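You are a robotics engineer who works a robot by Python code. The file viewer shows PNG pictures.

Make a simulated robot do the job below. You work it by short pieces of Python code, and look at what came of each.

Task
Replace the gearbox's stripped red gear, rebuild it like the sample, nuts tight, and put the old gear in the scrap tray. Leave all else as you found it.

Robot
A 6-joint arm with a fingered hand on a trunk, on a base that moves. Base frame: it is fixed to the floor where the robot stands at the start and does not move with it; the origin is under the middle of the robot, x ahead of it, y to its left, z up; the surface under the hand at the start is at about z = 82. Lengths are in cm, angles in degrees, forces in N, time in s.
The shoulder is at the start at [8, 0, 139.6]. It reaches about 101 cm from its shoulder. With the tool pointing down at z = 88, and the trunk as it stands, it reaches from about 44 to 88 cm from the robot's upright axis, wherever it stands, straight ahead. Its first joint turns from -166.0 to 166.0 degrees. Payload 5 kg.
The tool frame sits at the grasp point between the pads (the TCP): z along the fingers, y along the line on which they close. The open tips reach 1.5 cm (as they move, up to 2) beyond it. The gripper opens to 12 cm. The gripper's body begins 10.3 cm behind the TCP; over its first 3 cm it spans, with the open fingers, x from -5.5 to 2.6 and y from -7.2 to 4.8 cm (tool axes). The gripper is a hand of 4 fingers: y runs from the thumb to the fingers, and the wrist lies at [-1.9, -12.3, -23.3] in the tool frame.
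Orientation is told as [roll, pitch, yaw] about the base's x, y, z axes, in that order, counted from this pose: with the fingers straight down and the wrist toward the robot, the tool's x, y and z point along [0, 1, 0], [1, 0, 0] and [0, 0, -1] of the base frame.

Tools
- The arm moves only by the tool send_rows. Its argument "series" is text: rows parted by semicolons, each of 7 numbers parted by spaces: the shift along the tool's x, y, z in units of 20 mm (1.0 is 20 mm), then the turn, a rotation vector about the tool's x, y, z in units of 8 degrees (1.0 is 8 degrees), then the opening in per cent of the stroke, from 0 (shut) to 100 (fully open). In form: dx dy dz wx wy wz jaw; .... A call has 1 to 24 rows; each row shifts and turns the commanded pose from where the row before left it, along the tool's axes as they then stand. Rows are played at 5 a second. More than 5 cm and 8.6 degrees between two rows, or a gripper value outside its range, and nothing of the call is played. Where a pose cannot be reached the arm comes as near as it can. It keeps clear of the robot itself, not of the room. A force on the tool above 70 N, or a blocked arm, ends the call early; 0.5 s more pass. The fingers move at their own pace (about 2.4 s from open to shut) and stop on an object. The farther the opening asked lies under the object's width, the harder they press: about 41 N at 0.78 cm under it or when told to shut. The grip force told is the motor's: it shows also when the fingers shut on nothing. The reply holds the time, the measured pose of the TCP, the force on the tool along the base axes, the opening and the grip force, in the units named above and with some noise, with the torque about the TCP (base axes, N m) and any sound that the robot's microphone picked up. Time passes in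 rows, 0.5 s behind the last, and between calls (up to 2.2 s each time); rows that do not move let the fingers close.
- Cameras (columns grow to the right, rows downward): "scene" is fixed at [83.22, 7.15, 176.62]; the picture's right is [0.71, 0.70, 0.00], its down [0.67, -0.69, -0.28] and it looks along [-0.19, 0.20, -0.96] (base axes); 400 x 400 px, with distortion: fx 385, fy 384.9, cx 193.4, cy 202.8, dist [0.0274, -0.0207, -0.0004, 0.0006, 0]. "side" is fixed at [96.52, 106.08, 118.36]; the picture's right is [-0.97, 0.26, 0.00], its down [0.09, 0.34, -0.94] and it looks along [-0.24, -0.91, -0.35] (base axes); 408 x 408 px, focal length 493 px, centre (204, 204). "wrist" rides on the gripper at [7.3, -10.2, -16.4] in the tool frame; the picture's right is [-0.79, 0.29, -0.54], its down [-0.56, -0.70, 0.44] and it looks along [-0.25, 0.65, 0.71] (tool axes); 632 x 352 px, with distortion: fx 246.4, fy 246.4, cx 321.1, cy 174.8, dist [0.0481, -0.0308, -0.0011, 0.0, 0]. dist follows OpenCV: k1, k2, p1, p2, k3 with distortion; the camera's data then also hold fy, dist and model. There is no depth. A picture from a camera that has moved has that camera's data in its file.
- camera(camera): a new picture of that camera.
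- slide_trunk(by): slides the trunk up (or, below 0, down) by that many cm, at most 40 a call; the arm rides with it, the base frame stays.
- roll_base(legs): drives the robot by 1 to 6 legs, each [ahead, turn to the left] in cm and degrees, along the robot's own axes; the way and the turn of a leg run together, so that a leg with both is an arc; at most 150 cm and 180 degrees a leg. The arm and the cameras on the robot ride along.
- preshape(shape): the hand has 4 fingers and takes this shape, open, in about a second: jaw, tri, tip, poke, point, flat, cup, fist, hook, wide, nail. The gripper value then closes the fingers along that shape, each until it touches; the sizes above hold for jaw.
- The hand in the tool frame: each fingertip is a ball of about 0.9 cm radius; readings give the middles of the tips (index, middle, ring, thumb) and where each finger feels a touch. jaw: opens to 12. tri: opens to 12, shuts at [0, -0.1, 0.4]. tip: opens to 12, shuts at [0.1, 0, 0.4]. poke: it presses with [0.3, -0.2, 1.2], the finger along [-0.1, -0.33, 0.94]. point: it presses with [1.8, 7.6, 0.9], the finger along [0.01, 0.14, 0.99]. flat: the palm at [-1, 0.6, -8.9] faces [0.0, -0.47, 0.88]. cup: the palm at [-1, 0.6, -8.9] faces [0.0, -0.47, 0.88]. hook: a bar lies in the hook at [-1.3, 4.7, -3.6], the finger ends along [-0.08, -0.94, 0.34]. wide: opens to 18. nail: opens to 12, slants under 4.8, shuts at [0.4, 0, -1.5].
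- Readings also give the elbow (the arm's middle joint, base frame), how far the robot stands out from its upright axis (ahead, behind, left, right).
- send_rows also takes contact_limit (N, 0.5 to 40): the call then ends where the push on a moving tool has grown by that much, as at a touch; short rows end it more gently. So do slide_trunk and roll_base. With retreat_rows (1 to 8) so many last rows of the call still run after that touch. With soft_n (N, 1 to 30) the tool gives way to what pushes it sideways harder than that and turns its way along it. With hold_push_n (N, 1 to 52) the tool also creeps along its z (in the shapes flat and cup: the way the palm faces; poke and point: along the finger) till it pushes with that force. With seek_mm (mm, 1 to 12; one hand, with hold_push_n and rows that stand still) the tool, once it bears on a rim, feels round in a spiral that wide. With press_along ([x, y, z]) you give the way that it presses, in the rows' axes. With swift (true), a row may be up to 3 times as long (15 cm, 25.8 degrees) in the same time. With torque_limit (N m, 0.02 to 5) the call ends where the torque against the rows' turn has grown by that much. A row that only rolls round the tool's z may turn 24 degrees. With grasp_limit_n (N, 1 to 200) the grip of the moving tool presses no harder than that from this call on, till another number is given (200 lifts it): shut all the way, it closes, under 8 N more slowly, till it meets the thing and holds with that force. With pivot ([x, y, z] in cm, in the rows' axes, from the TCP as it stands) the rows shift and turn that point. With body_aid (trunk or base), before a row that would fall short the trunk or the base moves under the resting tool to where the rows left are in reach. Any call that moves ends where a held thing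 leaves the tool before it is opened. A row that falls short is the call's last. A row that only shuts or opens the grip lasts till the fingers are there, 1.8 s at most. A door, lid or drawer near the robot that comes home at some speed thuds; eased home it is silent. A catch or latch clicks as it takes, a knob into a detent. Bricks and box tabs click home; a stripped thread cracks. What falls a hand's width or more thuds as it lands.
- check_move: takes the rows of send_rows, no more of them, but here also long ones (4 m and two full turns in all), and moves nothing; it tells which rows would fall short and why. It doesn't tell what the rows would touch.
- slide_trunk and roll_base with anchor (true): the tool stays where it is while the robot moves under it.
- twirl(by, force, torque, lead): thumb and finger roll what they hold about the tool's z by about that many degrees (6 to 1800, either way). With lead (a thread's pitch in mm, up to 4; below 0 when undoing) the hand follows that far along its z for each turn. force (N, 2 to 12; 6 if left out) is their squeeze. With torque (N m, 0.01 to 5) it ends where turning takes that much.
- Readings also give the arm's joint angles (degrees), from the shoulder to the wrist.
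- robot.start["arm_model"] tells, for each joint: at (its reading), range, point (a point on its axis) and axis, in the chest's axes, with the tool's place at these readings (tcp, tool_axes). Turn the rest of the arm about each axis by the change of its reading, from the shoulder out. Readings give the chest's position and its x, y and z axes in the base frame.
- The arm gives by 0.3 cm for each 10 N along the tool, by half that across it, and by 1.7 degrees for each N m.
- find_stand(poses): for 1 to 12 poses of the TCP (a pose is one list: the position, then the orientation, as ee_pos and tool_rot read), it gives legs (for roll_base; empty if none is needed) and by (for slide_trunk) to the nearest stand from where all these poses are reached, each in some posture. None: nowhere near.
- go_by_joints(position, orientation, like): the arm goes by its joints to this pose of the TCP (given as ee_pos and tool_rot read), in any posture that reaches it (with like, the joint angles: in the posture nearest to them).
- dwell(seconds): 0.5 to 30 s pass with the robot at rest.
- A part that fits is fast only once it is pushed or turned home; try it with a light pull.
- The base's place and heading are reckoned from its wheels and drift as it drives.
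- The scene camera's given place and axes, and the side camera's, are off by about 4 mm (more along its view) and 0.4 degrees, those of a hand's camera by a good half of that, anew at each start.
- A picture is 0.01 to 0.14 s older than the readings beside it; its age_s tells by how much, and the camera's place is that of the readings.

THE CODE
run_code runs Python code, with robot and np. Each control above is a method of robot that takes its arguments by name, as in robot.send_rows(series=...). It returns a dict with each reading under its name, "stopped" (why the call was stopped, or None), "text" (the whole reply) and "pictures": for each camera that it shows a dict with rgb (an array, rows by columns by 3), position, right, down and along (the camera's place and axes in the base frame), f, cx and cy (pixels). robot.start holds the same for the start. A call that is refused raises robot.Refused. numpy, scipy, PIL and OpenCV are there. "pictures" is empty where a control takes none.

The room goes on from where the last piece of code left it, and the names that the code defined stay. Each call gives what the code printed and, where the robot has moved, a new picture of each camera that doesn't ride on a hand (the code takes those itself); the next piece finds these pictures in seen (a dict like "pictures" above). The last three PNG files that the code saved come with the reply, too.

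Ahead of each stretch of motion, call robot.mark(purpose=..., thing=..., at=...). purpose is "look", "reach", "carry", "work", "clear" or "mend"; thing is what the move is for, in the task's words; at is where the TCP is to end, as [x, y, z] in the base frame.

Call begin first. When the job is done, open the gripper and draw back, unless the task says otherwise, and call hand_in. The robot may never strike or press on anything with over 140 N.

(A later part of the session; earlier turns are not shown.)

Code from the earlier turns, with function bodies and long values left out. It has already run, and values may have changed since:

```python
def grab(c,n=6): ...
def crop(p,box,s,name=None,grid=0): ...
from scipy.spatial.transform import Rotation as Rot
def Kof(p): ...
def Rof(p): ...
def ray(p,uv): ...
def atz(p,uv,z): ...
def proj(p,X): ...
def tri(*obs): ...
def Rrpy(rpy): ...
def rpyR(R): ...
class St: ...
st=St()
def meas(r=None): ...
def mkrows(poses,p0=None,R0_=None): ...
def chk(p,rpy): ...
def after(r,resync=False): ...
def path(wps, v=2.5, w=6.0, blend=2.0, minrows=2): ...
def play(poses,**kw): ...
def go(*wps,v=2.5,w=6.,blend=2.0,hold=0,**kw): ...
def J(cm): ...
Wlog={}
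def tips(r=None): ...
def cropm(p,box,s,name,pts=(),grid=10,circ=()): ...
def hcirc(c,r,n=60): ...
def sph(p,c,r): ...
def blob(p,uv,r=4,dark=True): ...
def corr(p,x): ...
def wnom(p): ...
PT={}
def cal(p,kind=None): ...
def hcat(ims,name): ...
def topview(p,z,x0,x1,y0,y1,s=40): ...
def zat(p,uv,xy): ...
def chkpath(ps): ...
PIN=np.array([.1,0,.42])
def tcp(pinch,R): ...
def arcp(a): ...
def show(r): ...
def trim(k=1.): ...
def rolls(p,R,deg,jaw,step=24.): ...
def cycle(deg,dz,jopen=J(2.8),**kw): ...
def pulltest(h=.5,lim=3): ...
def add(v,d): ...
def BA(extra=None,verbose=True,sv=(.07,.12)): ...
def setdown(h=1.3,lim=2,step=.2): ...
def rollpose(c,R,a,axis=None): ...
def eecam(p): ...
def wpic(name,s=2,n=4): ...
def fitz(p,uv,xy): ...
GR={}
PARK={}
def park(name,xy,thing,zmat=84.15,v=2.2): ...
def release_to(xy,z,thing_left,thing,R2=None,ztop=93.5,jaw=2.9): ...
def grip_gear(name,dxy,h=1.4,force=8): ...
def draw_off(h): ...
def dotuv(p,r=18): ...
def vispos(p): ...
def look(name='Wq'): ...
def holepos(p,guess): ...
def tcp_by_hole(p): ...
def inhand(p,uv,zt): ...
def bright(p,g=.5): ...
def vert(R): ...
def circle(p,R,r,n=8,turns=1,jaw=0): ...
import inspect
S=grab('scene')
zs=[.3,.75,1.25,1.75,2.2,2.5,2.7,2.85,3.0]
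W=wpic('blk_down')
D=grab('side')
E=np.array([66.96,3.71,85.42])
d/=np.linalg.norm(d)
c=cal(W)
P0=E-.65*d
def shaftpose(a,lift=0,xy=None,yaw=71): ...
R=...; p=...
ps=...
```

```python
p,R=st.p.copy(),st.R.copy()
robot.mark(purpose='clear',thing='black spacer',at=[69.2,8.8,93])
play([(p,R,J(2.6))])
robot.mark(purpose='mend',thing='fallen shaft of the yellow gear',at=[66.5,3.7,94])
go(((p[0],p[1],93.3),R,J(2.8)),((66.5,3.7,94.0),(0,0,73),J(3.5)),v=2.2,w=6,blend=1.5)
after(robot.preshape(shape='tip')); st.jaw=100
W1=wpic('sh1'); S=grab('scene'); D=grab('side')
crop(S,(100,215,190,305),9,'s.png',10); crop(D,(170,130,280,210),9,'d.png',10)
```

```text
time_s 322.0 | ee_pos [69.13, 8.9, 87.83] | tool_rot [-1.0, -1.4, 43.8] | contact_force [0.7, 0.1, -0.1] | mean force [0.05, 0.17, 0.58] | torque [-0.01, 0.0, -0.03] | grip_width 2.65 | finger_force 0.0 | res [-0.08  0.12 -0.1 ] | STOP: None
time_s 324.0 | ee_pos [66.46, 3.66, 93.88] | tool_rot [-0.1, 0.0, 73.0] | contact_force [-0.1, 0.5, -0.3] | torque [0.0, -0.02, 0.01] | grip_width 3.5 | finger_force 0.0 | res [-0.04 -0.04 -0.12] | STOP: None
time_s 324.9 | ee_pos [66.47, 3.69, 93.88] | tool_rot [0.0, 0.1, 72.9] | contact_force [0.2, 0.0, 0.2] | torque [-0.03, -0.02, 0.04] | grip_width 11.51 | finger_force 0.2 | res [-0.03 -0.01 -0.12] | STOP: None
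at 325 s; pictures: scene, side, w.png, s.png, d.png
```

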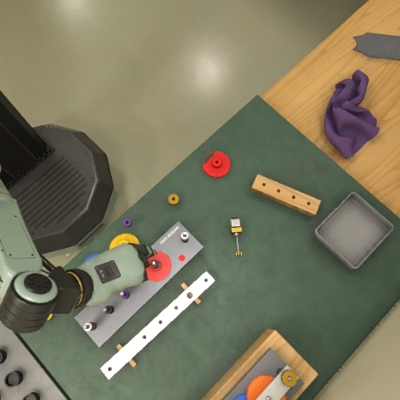

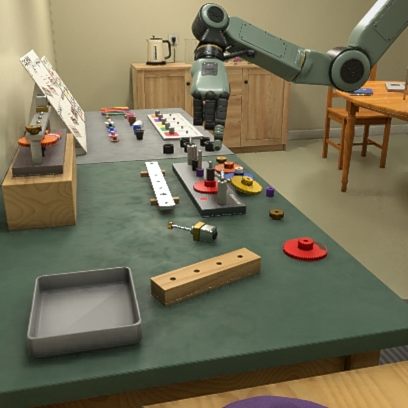

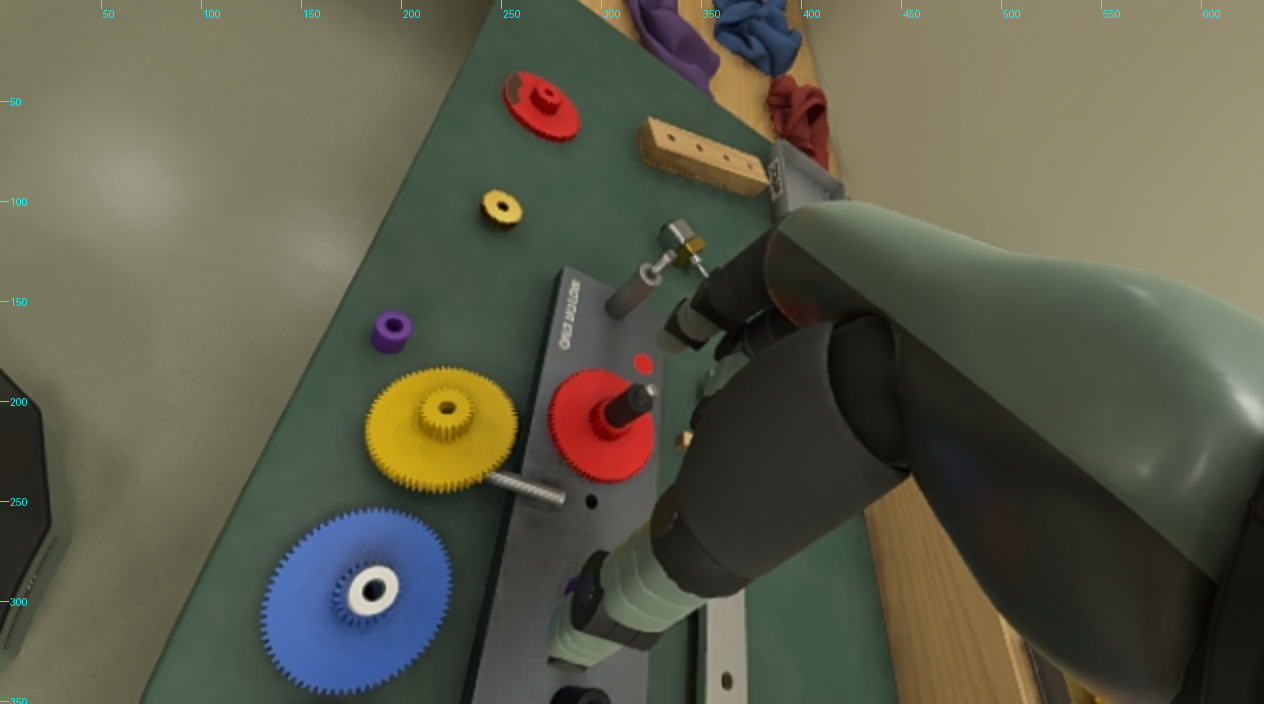

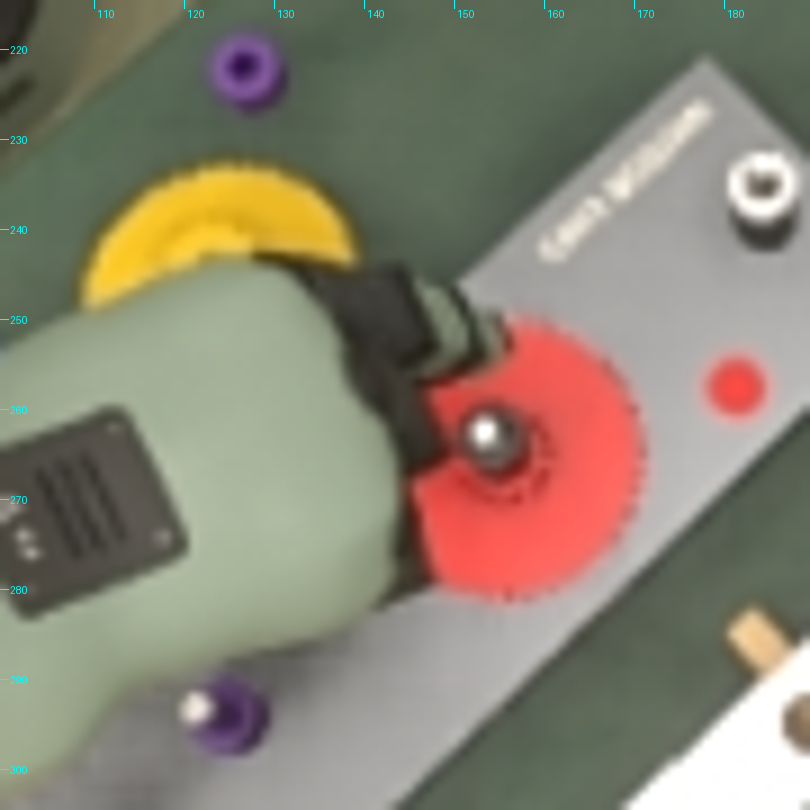

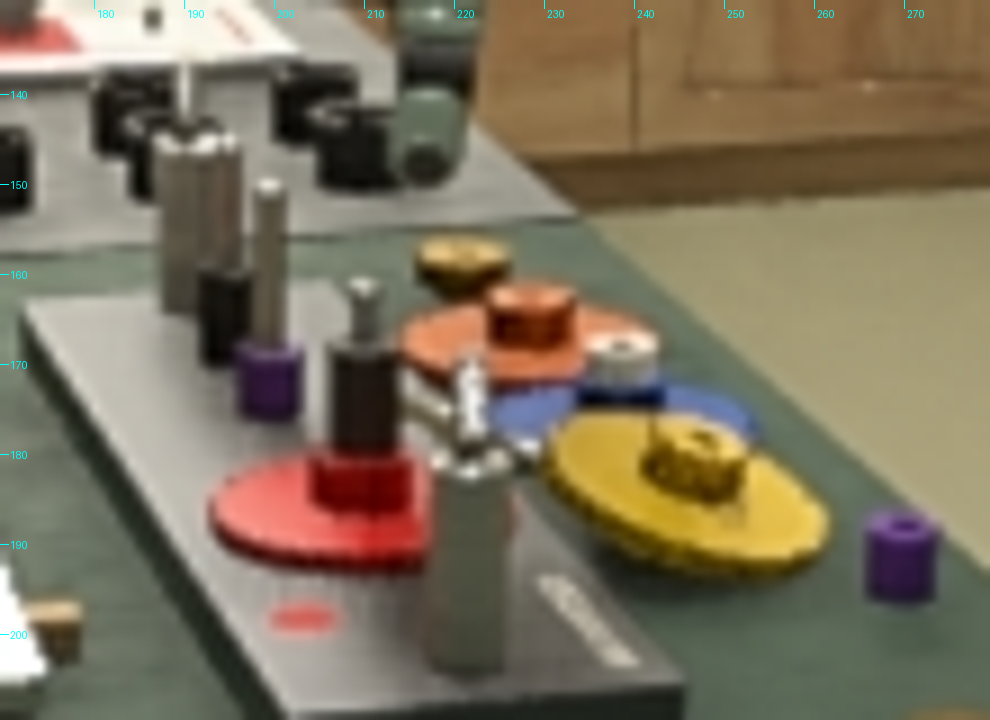

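```python
ims=[crop(bright(Wlog['blk_now'],.8),(230,280,310,335),8,None,10),crop(bright(W1,.8),(230,220,310,275),8,None,10)]
hcat(ims,'a.png')
crop(bright(D,.8),(208,162,238,187),28,'d.png',5)
for n in ('blk_now','blk_down','sh1'):
    c=cal(Wlog[n]); u=proj(c,(69.3,4.2,84.0))[0]; print(n,u,blob(Wlog[n],u,6), atz(c,blob(Wlog[n],u,6),84.0))
```

```text
blk_now [302.04890855 291.61735423] (np.float64(300.88), np.float64(290.92)) [69.20517405  4.30357154 84.        ]
blk_down [316.28050788 287.39141544] (np.float64(316.83), np.float64(287.92)) [69.33516553  4.14070909 84.        ]
sh1 [295.36286376 250.80280491] (np.float64(295.25), np.float64(250.48)) [69.28114097  4.23339111 84.        ]
at 325 s; pictures: a.png, d.png
```

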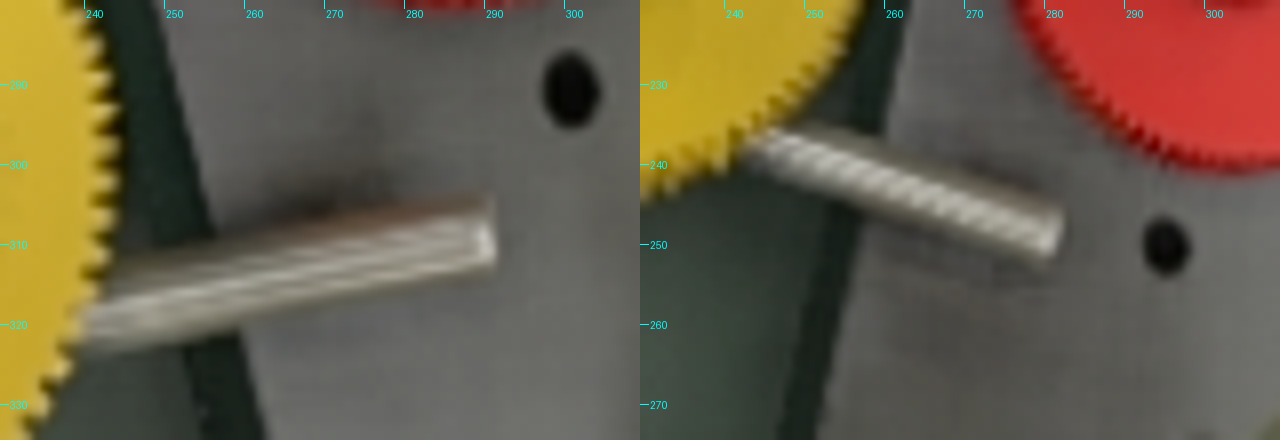

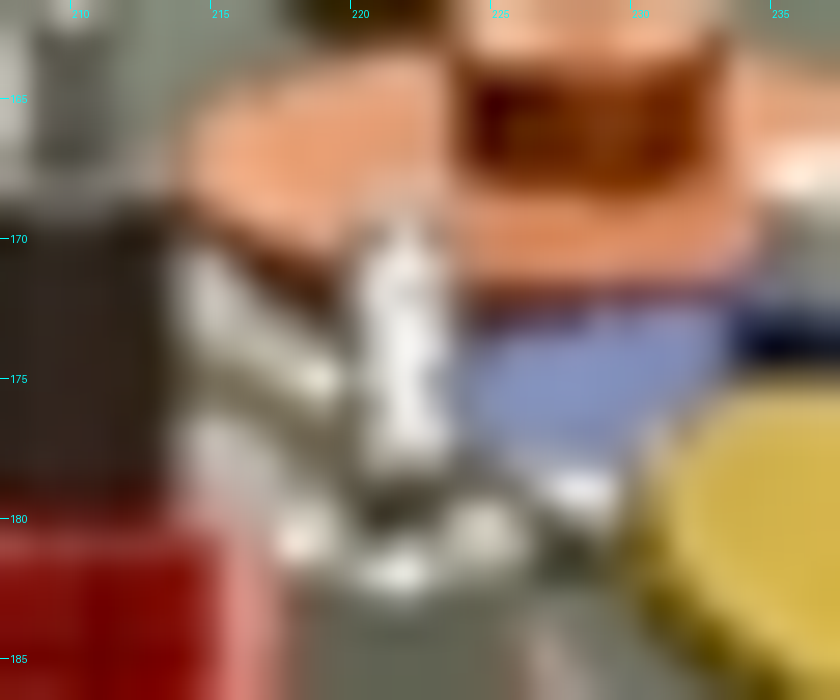

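```python
HY=np.array([69.30,4.20,84.0])
def calh(p,uv=None):
    c=dict(cal(p)); u=proj(c,HY)[0] if uv is None else uv; u=blob(p,blob(p,u,6),7); c['position']=c['position']+(HY-atz(c,u,84.0)); return c
ca,cb,cc=calh(Wlog['blk_now']),calh(Wlog['blk_down']),calh(Wlog['sh1'])
print(tri((ca,(291.2,308.5)),(cb,(308.7,306.6)),(cc,(281.3,248.6))))
from scipy.optimize import least_squares
def lined(c,uv,E,d):
    v=ray(c,uv); n=np.cross(v,d); n/=np.linalg.norm(n); return (E-c['position'])@n
cD=cal(D)
obs=[(ca,(290,308.7)),(ca,(245,317.0)),(cb,(308,306.7)),(cb,(256,317.1)),(cc,(281,248.5)),(cc,(248,237.7)),(cD,(216,174.4)),(cD,(228,180.2))]
def res(x):
    E=x[:3]; d=np.array([np.cos(x[3])*np.cos(x[4]),np.sin(x[3])*np.cos(x[4]),np.sin(x[4])])
    r=[lined(c,uv,E,d) for c,uv in obs]
    for c,uv in ((ca,(291.2,308.5)),(cb,(308.7,306.6)),(cc,(281.3,248.6))): r+=list((proj(c,E)[0]-uv)*.08)
    e=PT['c2']; ed=np.array([np.sin(np.radians(1.29)),np.cos(np.radians(1.29)),0]); n=np.cross(d,ed); n/=np.linalg.norm(n)
    r.append(abs((E-e)@n)-.4)
    return r
o=least_squares(res,[67,3.6,85.4,-.33,.4]); x=o.x; E=x[:3]; d=np.array([np.cos(x[3])*np.cos(x[4]),np.sin(x[3])*np.cos(x[4]),np.sin(x[4])])
print(E.round(2),np.degrees(x[3:]).round(1),np.round(o.fun,2),'low end',(E-7.3*d).round(2))
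```

```text
(array([66.88,  3.56, 85.69]), [array([-0.4,  0.2]), array([-0.3,  0.4]), array([ 0.6, -0.1])])
[66.93  3.56 85.62] [-15.5  27.1] [-0.    0.02  0.01 -0.01 -0.01  0.   -0.01 -0.03 -0.02 -0.   -0.02  0.01
  0.06  0.01  0.05] low end [60.67  5.3  82.3 ]
at 325 s; pictures: none, as the robot has not moved
```

```python
E=np.array([66.92,3.56,85.62]); A0=26.5; YW=74.5
d=np.array([np.cos(np.radians(YW-90))*np.cos(np.radians(A0)),np.sin(np.radians(YW-90))*np.cos(np.radians(A0)),np.sin(np.radians(A0))])
P0=E-.65*d; Rs=Rrpy((0,0,YW)); g=tcp(P0,Rs); print(P0,g)
robot.mark(purpose='mend',thing='fallen shaft of the yellow gear',at=list(g.round(1)))
ps=path([((g[0],g[1],93.0),Rs),((g[0],g[1],g[2]+1.2),Rs)],v=.75,w=6,blend=.5)
ps=[(p,R,J(2.2)) for p,R,j in ps]
r=play(ps)
W2=wpic('sh2'); c=calh(W2); print(c['position']-cal(W2)['position'], r['fingertips'])
e,Re=W2['ee']; e=e+c['position']-cal(W2)['position']; print('tcp by hole',e.round(2))
cropm(c|{'rgb':bright(W2,.8)['rgb']},(250,180,370,280),8,'a.png',pts=[E,P0,E-3*d,HY]+list(np.array(r['fingertips'])[[0,3]]@Re.T+e),grid=10)
```

```text
[66.3594491   3.71545452 85.32997142] [66.45581214  3.68873069 85.74997142]
time_s 327.6 | ee_pos [66.4, 3.67, 87.05] | tool_rot [0.1, 0.1, 74.4] | contact_force [-0.6, -0.3, -1.0] | torque [0.05, 0.03, 0.0] | grip_width 2.14 | finger_force 0.0 | res [-0.06 -0.02  0.1 ] | STOP: None
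[-0.84055077  0.18900722  0.        ] [[0.24, 1.89, 0.52], [-1.11, -0.4, -5.66], [-3.33, -0.89, -6.63], [0.01, -2.0, 0.26]]
tcp by hole [65.58  3.84 87.04]
at 328 s; pictures: scene, side, w.png, a.png
```

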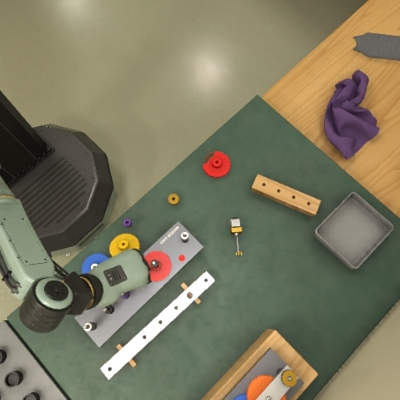

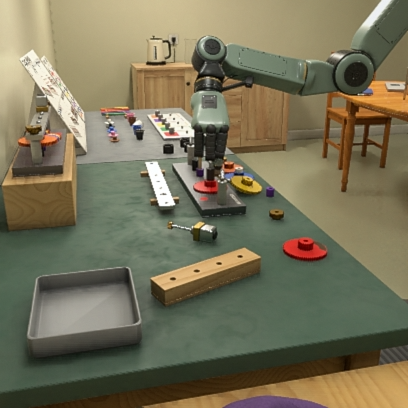

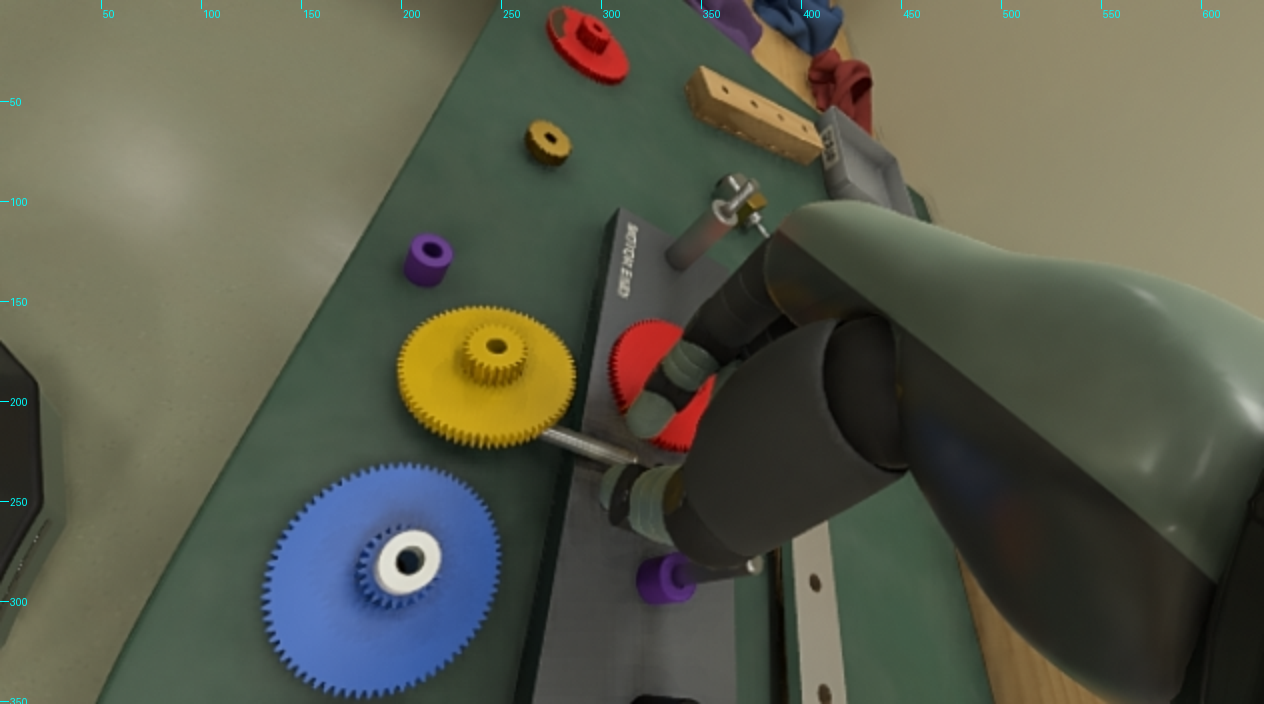

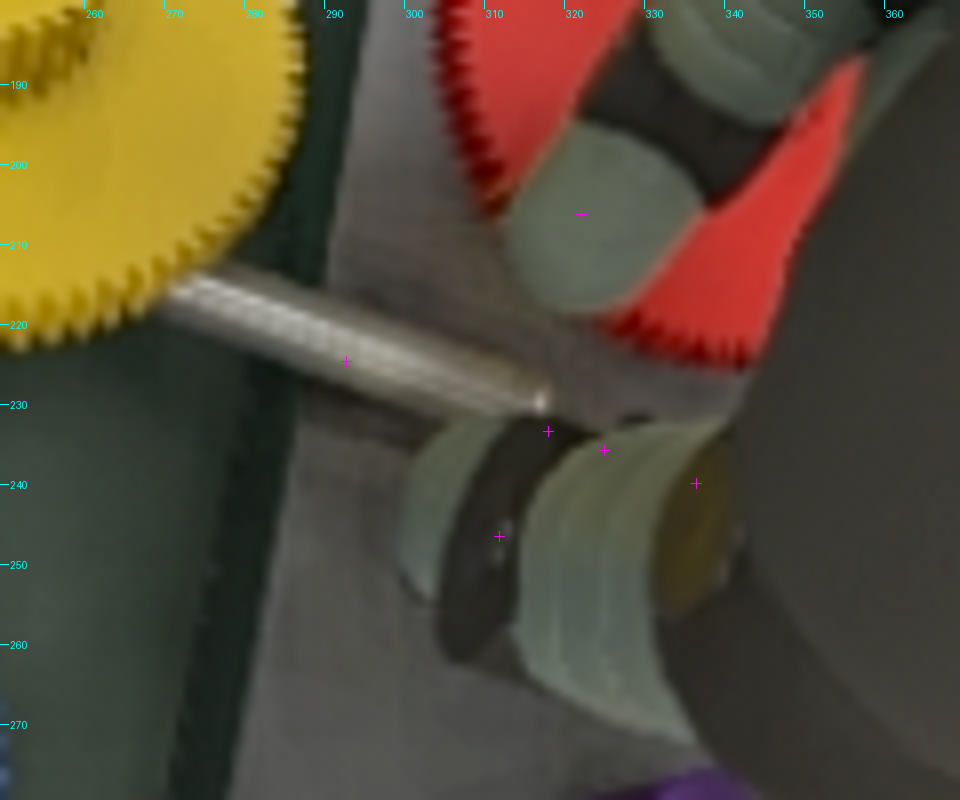

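```python
p=st.p.copy()
r=play([(np.r_[p[:2],z],Rs,J(1.7)) for z in (86.7,86.4,86.1,85.9,85.74)],contact_limit=2)
if not r['stopped']:
    r=play([(st.p.copy(),Rs,0)]*3,grasp_limit_n=10); print(r['fingertips'])
W3=wpic('sh3'); c=cal(W3); e,Re=W3['ee']
cropm(c|{'rgb':bright(W3,.8)['rgb']},(250,180,370,280),8,'a.png',pts=[E,P0,E-3*d,HY]+list(np.array(r['fingertips'])[[0,3]]@Re.T+e),grid=10)
```

```text
time_s 328.9 | ee_pos [66.45, 3.83, 85.73] | tool_rot [0.1, 0.1, 74.4] | contact_force [-0.5, -0.7, -0.7] | torque [0.01, 0.0, 0.0] | grip_width 1.76 | finger_force 0.1 | res [-0.01  0.14 -0.01] | STOP: None
time_s 330.8 | ee_pos [66.45, 3.83, 85.74] | tool_rot [0.1, 0.1, 74.4] | contact_force [0.5, -0.4, 0.2] | mean force [-0.03, -0.06, 0.05] | torque [0.0, -0.01, -0.01] | grip_width 0.54 | finger_force 10.2 | touch [[0.12, 0.4, 0.46], None, None, [-0.01, -0.42, 0.35]] | res [-0.01  0.14  0.  ] | STOP: None
[[0.15, 1.02, 0.54], [-1.08, -0.41, -6.61], [-3.31, -0.72, -7.49], [0.06, -1.06, 0.27]]
at 331 s; pictures: scene, side, w.png, a.png
```

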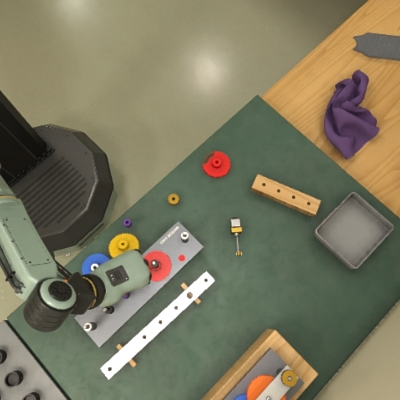

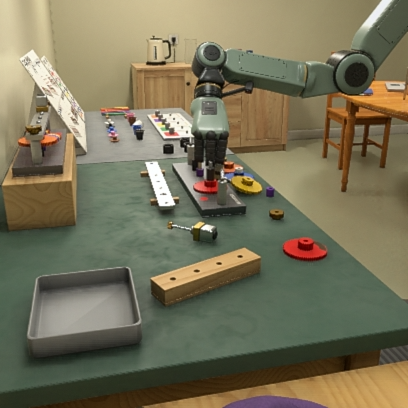

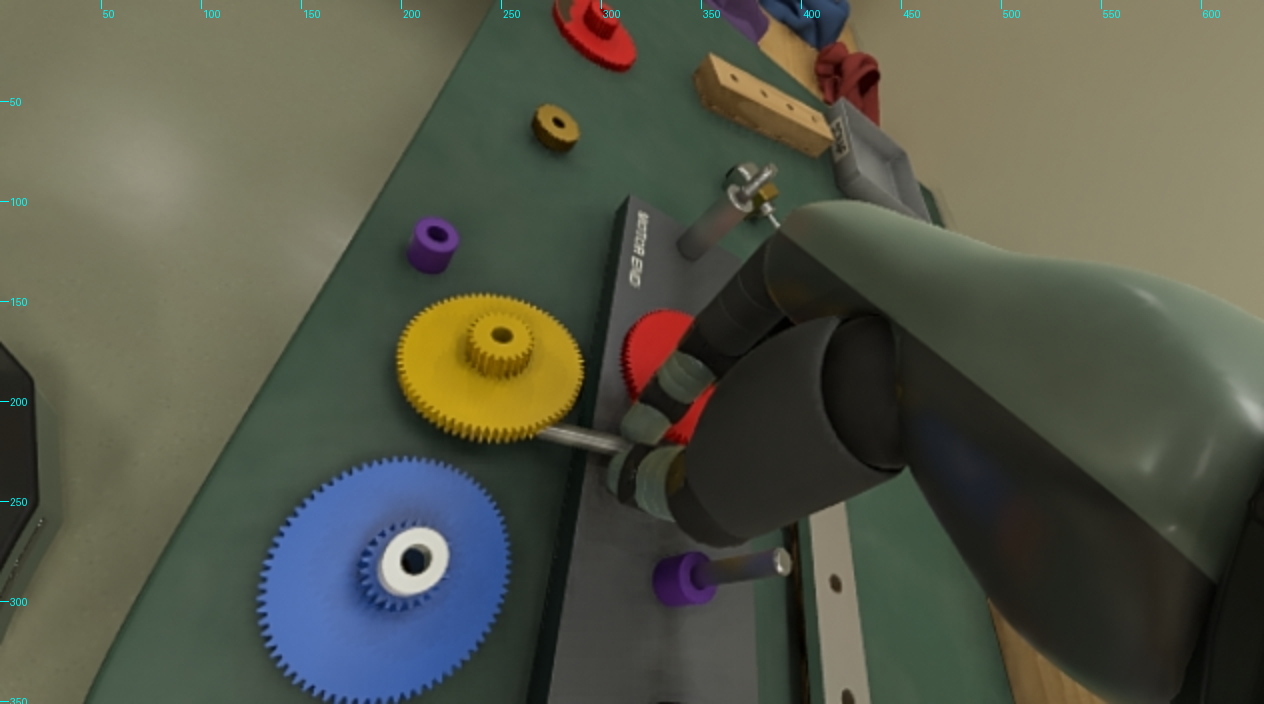

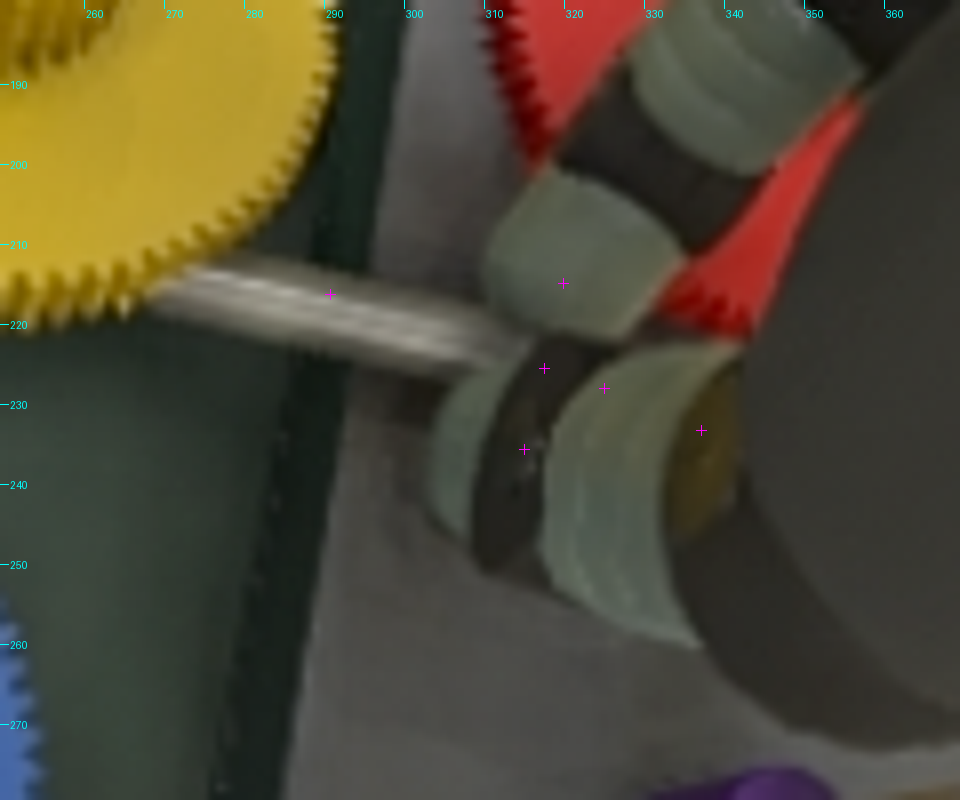

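```python
hh=np.array([np.cos(np.radians(YW)),np.sin(np.radians(YW)),0]); Pg=st.p+Rs@PIN
def sp(a,z,xy=None):
    R=Rot.from_rotvec(hh*np.radians(-(a-A0))).as_matrix()@Rs; xy=Pg[:2] if xy is None else xy
    return (tcp((xy[0],xy[1],z),R),R,0)
aa=np.array([28,31,35,39,43,47,51,55,59,63,67,71,76,81,86,89,90.]); lift=np.interp(aa,[26,50,58,70,90],[0,.25,.9,2.4,2.6])
zz=Pg[2]+(.4*np.cos(np.radians(aa))+6.6*np.sin(np.radians(aa)))-(.4*np.cos(np.radians(A0))+6.6*np.sin(np.radians(A0)))+lift
print(zz.round(2))
ps=[sp(a,z) for a,z in zip(aa,zz)]
robot.mark(purpose='mend',thing='fallen shaft of the yellow gear',at=list(ps[-1][0].round(1)))
r=play(ps,contact_limit=6); print(r['fingertips'])
W4=wpic('sh4'); S=grab('scene'); D=grab('side')
crop(S,(100,215,190,305),9,'s.png',10); crop(D,(170,130,280,210),9,'d.png',10)
```

```text
[85.49 85.81 86.22 86.62 86.99 87.34 87.73 88.31 88.91 89.6  90.27 90.8
 90.98 91.11 91.19 91.21 91.22]
time_s 334.8 | ee_pos [65.94, 3.83, 91.44] | tool_rot [-63.3, 0.3, 74.5] | contact_force [-0.2, 0.4, -1.0] | torque [-0.01, -0.01, 0.02] | grip_width 0.63 | finger_force 9.4 | touch [[0.18, 0.49, 0.5], None, None, [0.1, -0.47, 0.38]] | res [-0.1   0.03 -0.05] | STOP: None
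[[0.15, 1.02, 0.54], [-1.07, -0.16, -6.9], [-3.33, -0.52, -7.76], [0.08, -1.16, 0.24]]
at 335 s; pictures: scene, side, w.png, s.png, d.png
```

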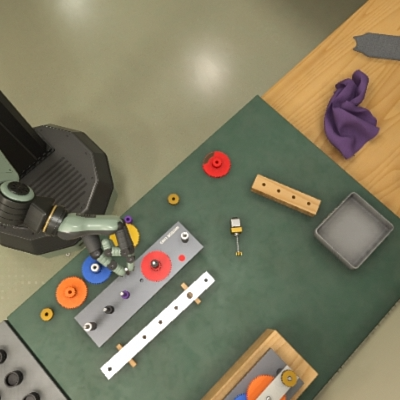

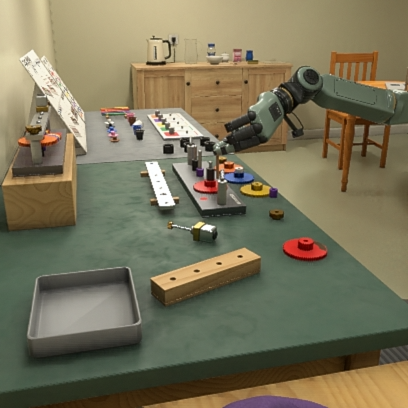

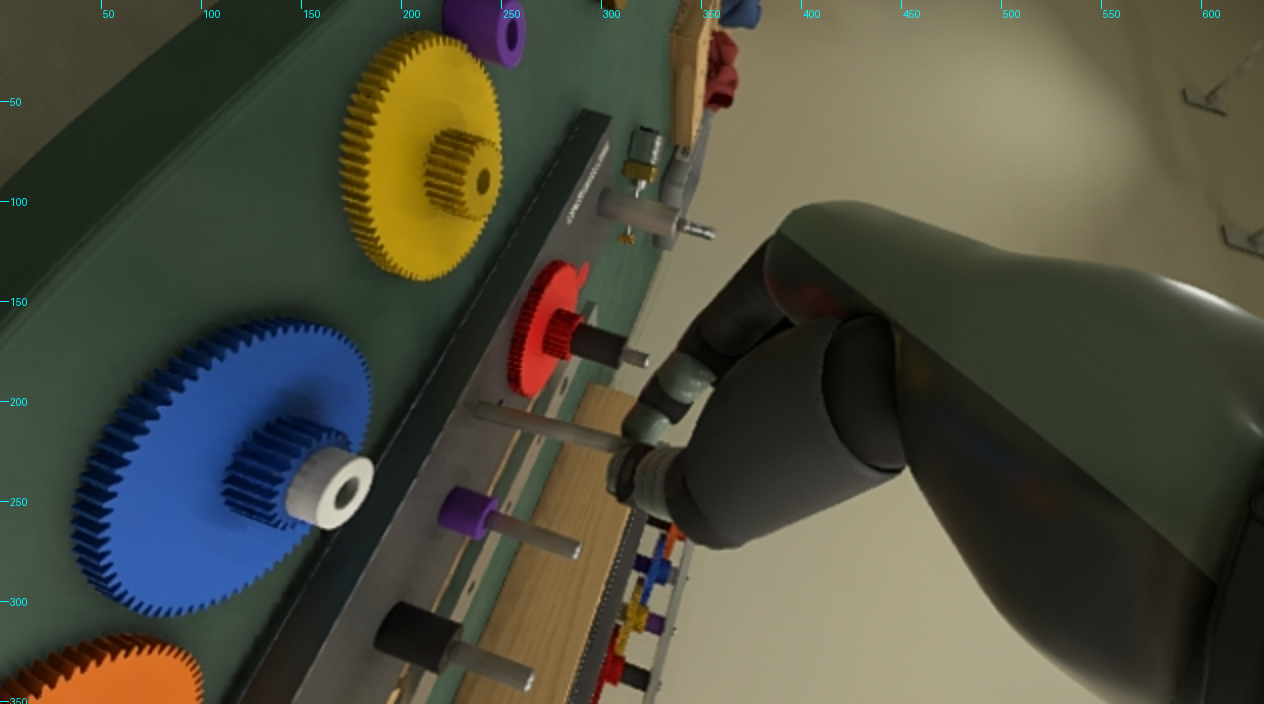

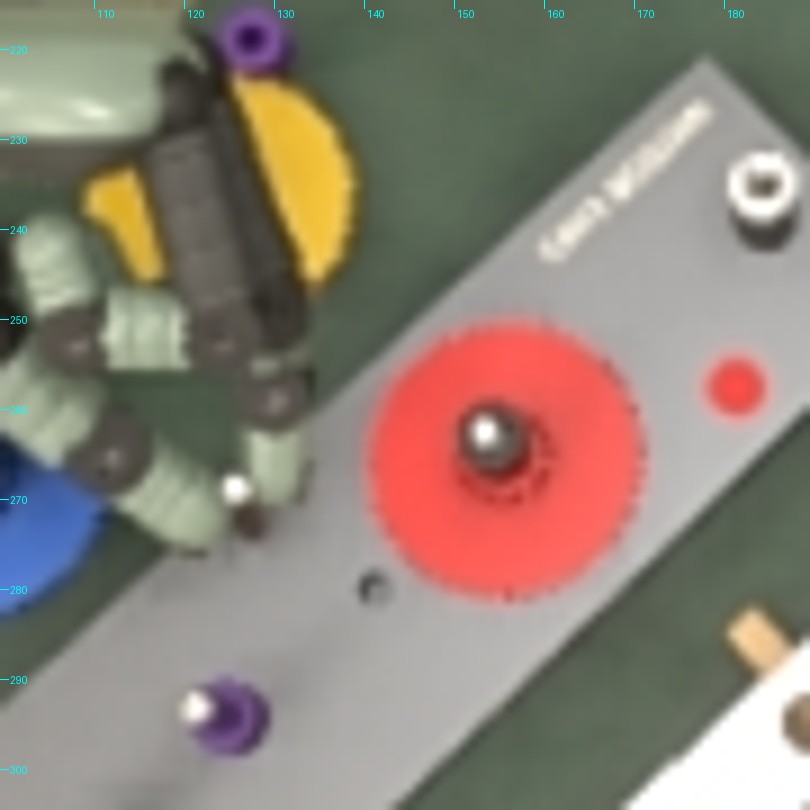

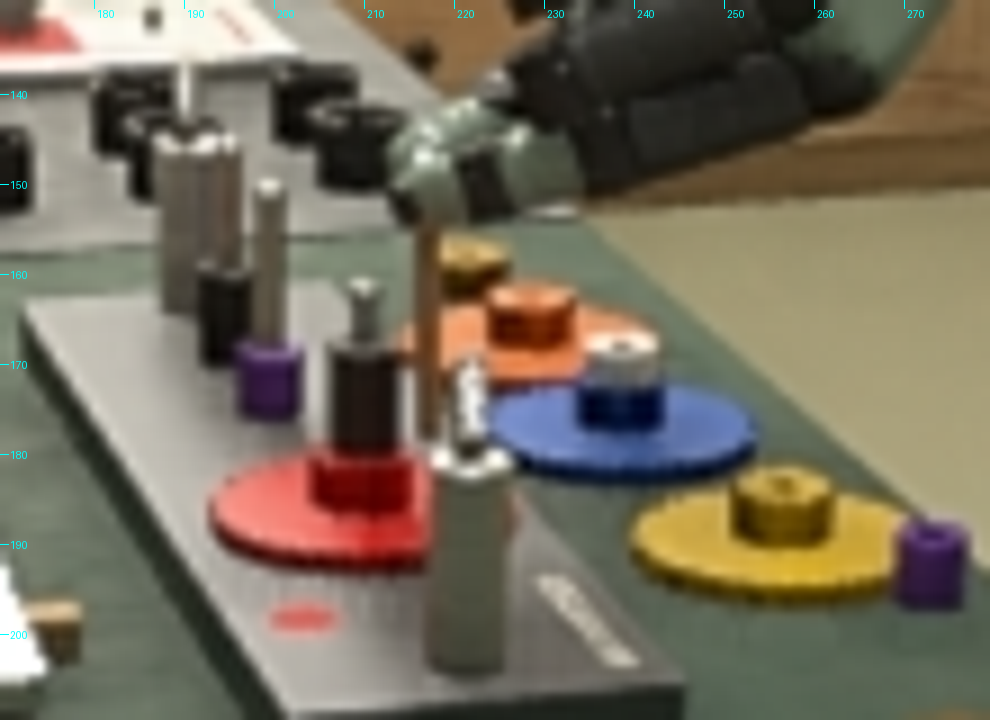

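```python
crop(bright(W4,.8),(215,170,335,290),8,'a.png',10)
hcat([crop(D,(205,140,230,185),20,None,5),crop(S,(115,260,147,288),25,None,5)],'d.png')
cW=cal(W4); print(proj(cW,HY), proj(cal(S),HY), proj(cal(S),[(69.38,9,90.2),(69.2,-.55,90.2)]), proj(cal(D),[(69.38,9,90.2),(69.2,-.55,90.2)]))
```

```text
[[248.4442952  203.98276785]] [[141.01791772 280.06499217]] [[153.42118219 262.49487756]
 [121.26146074 292.9985079 ]] [[209.63106972 160.83704748]
 [199.25573592 149.81598549]]
at 335 s; pictures: a.png, d.png
```

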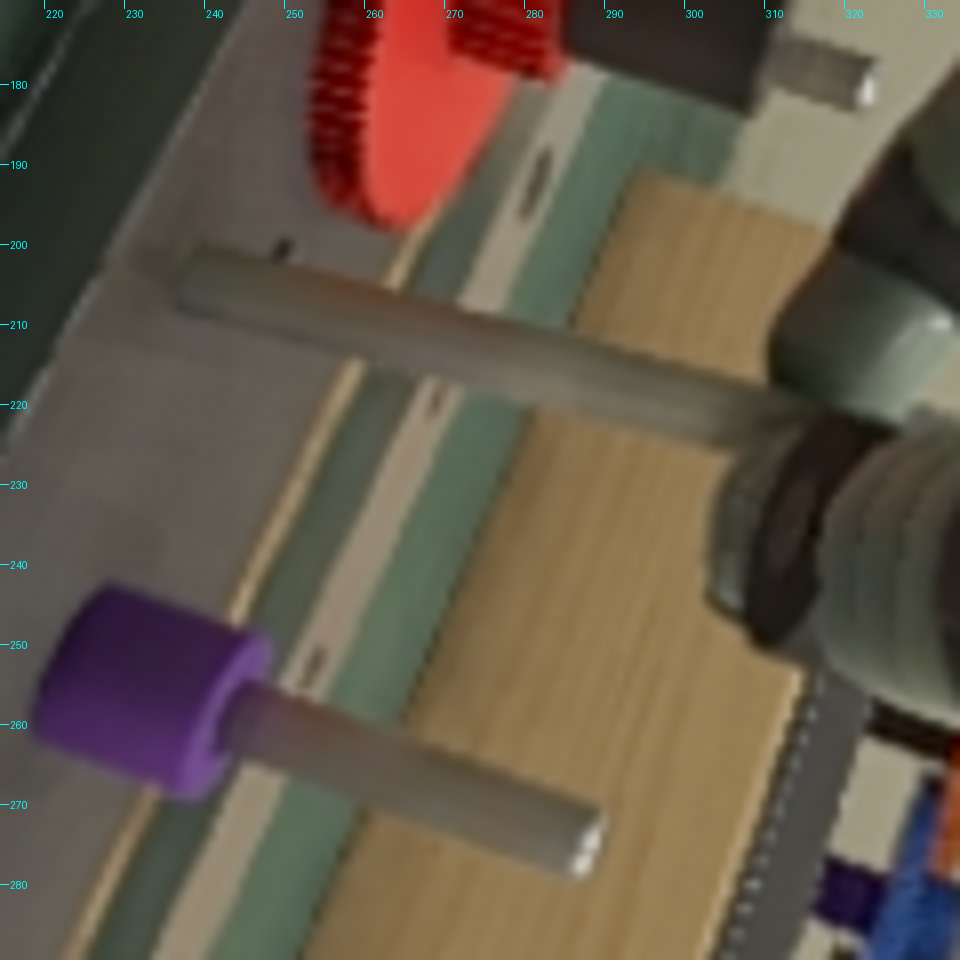

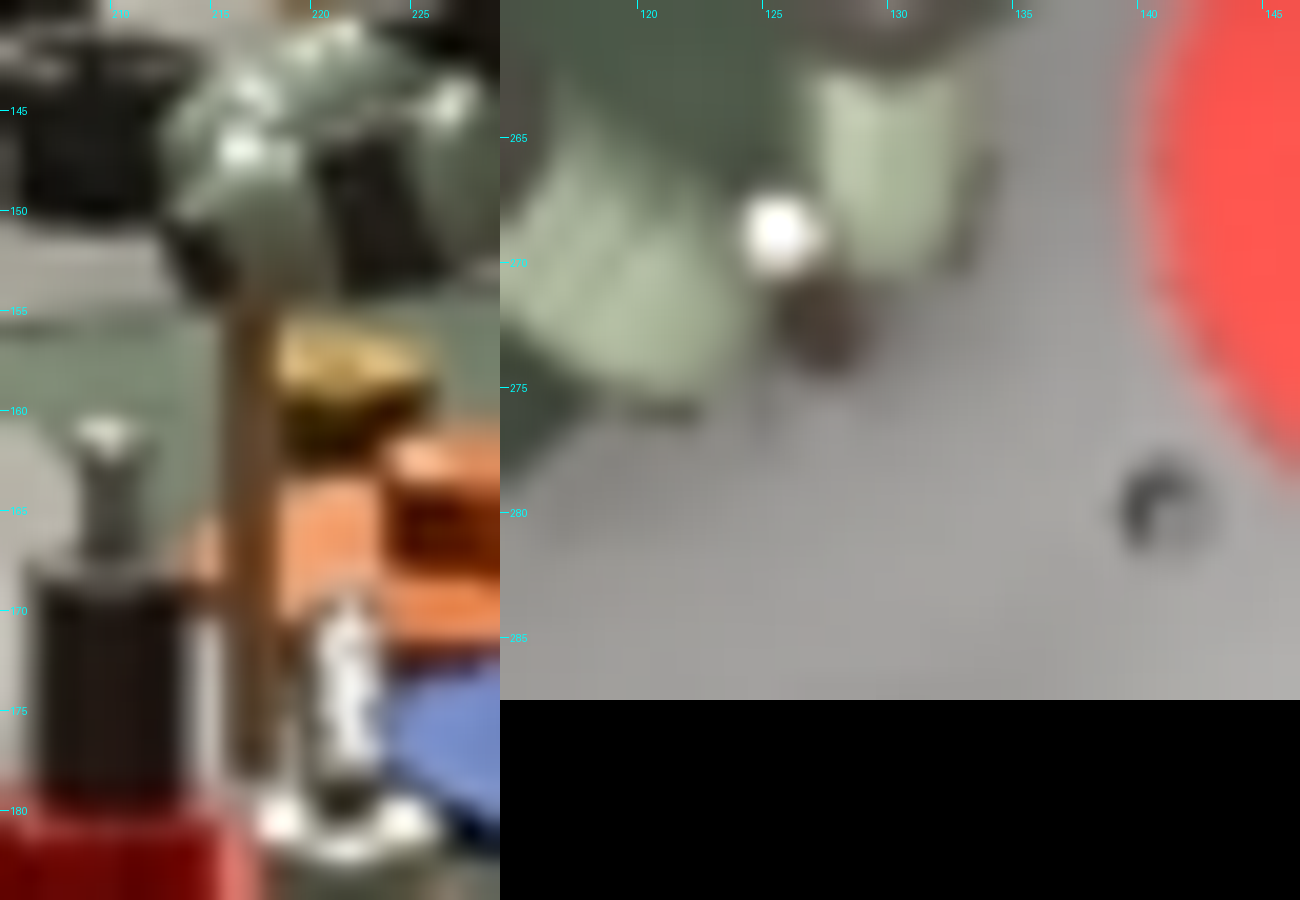

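```python
cS,cD=cal(S),cal(D)
print('blue top',proj(cW,(69.2,-.55,90.2)),'red top',proj(cW,(69.38,9,90.2)))
def colc(D,v0,v1,u0,u1):
    g=D['rgb'][v0:v1,u0:u1].astype(float).mean(2).mean(0); return g
print(colc(D,156,161,212,222).round(),colc(D,173,177,212,222).round())
obs=[(cW,(240,205.0)),(cW,(270,212.2)),(cW,(300,220.6)),(cD,(217.0,157)),(cD,(217.1,176))]
def res(x):
    B=x[:3]; d=np.array([x[3],x[4],1]); d/=np.linalg.norm(d); T=B+x[5]*d
    r=[lined(c,uv,B,d) for c,uv in obs]
    r+=list((proj(cS,T)[0]-(125.6,268.7))*.2)+list((proj(cS,B)[0]-(127.6,272.8))*.1)+list((proj(cW,B)[0]-(237.3,204.3))*.08)+list((proj(cD,B)[0]-(217.1,178.3))*.1)+[(x[5]-7.2)*.3]
    return r
o=least_squares(res,[66.3,3.7,84.5,0,0,7.2]); x=o.x; print(x.round(3),np.degrees(x[3:5]).round(1),np.round(o.fun,2)); print('pinch',(W4['ee'][0]+W4['ee'][1]@np.array([.14,0,.44])).round(2), 'top',x[:3]+x[5]*np.r_[x[3:5],1])
```

```text
blue top [[289.873471  276.3462389]] red top [[324.45975047 181.63558352]]
[120. 124. 131. 123.  72.  56.  75. 122. 116. 119.] [ 19.  29. 105. 180.  94.  60.  76.  92.  90. 174.]
[6.5937e+01 3.0710e+00 8.4317e+01 4.1000e-02 9.0000e-02 7.2120e+00] [2.4 5.2] [-0.02  0.02 -0.03 -0.    0.   -0.01  0.01  0.01  0.05 -0.02 -0.02  0.
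 -0.06  0.  ]
pinch [66.3   3.71 91.1 ] top [66.23416878  3.7212407  91.5290066 ]
at 335 s; pictures: none, as the robot has not moved
```

```python
B=x[:3].copy(); dd=np.r_[x[3:5],1]; dd/=np.linalg.norm(dd); e,Re=W4['ee']
Bt=Re.T@(B-e); dt=Re.T@dd; print(Bt,dt)
ax=np.cross(dd,[0,0,1]); Rc=Rot.from_rotvec(ax/np.linalg.norm(ax)*np.arcsin(np.linalg.norm(ax))).as_matrix()
R2=Rc@st.R; p2=np.array([69.30,4.20,84.35])-Rc@Re@Bt; print(p2,rpyR(R2))
ps=path([((st.p+p2)/2+[0,0,.35],Rot.from_matrix([st.R,R2]).mean().as_matrix()),(p2,R2)],v=.8,w=2,blend=.8)
print(chkpath(ps+[(p2-[0,0,1.6],R2,0)]))
robot.mark(purpose='mend',thing='shaft of the yellow gear, back to its hole',at=list(p2.round(1)))
r=play(ps)
W5=wpic('sh5'); S=grab('scene'); D=grab('side')
cW=cal(W5); cropm(cW|{'rgb':bright(W5,.7)['rgb']},(215,170,335,290),8,'a.png',pts=[HY,HY+[0,0,6],(69.2,-.55,90.2),(69.38,9,90.2)],grid=10)
hcat([cropm(cD|{'rgb':D['rgb']},(190,140,220,185),20,'x.png',pts=[HY,HY+[0,0,5]],grid=5),cropm(cS|{'rgb':S['rgb']},(122,262,154,290),25,'x.png',pts=[HY,HY+[0,0,7.55]],grid=5)],'d.png')
```

```text
[ 6.2787563  -0.68430273  3.32997153] [-0.89601459  0.09327966 -0.43411607]
[69.05521364  4.28705475 91.48528293] [-64.39137709  -5.58941621  74.54351396]
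every row is in reach
time_s 336.4 | ee_pos [68.9, 4.39, 91.5] | tool_rot [-64.4, -5.7, 74.4] | contact_force [0.0, -0.2, -0.4] | torque [-0.02, 0.02, -0.01] | grip_width 0.63 | finger_force 10.6 | touch [[0.18, 0.39, 0.46], None, None, [0.08, -0.27, 0.39]] | res [-0.16  0.1   0.01] | STOP: None
at 336 s; pictures: scene, side, a.png, x.png, d.png
```

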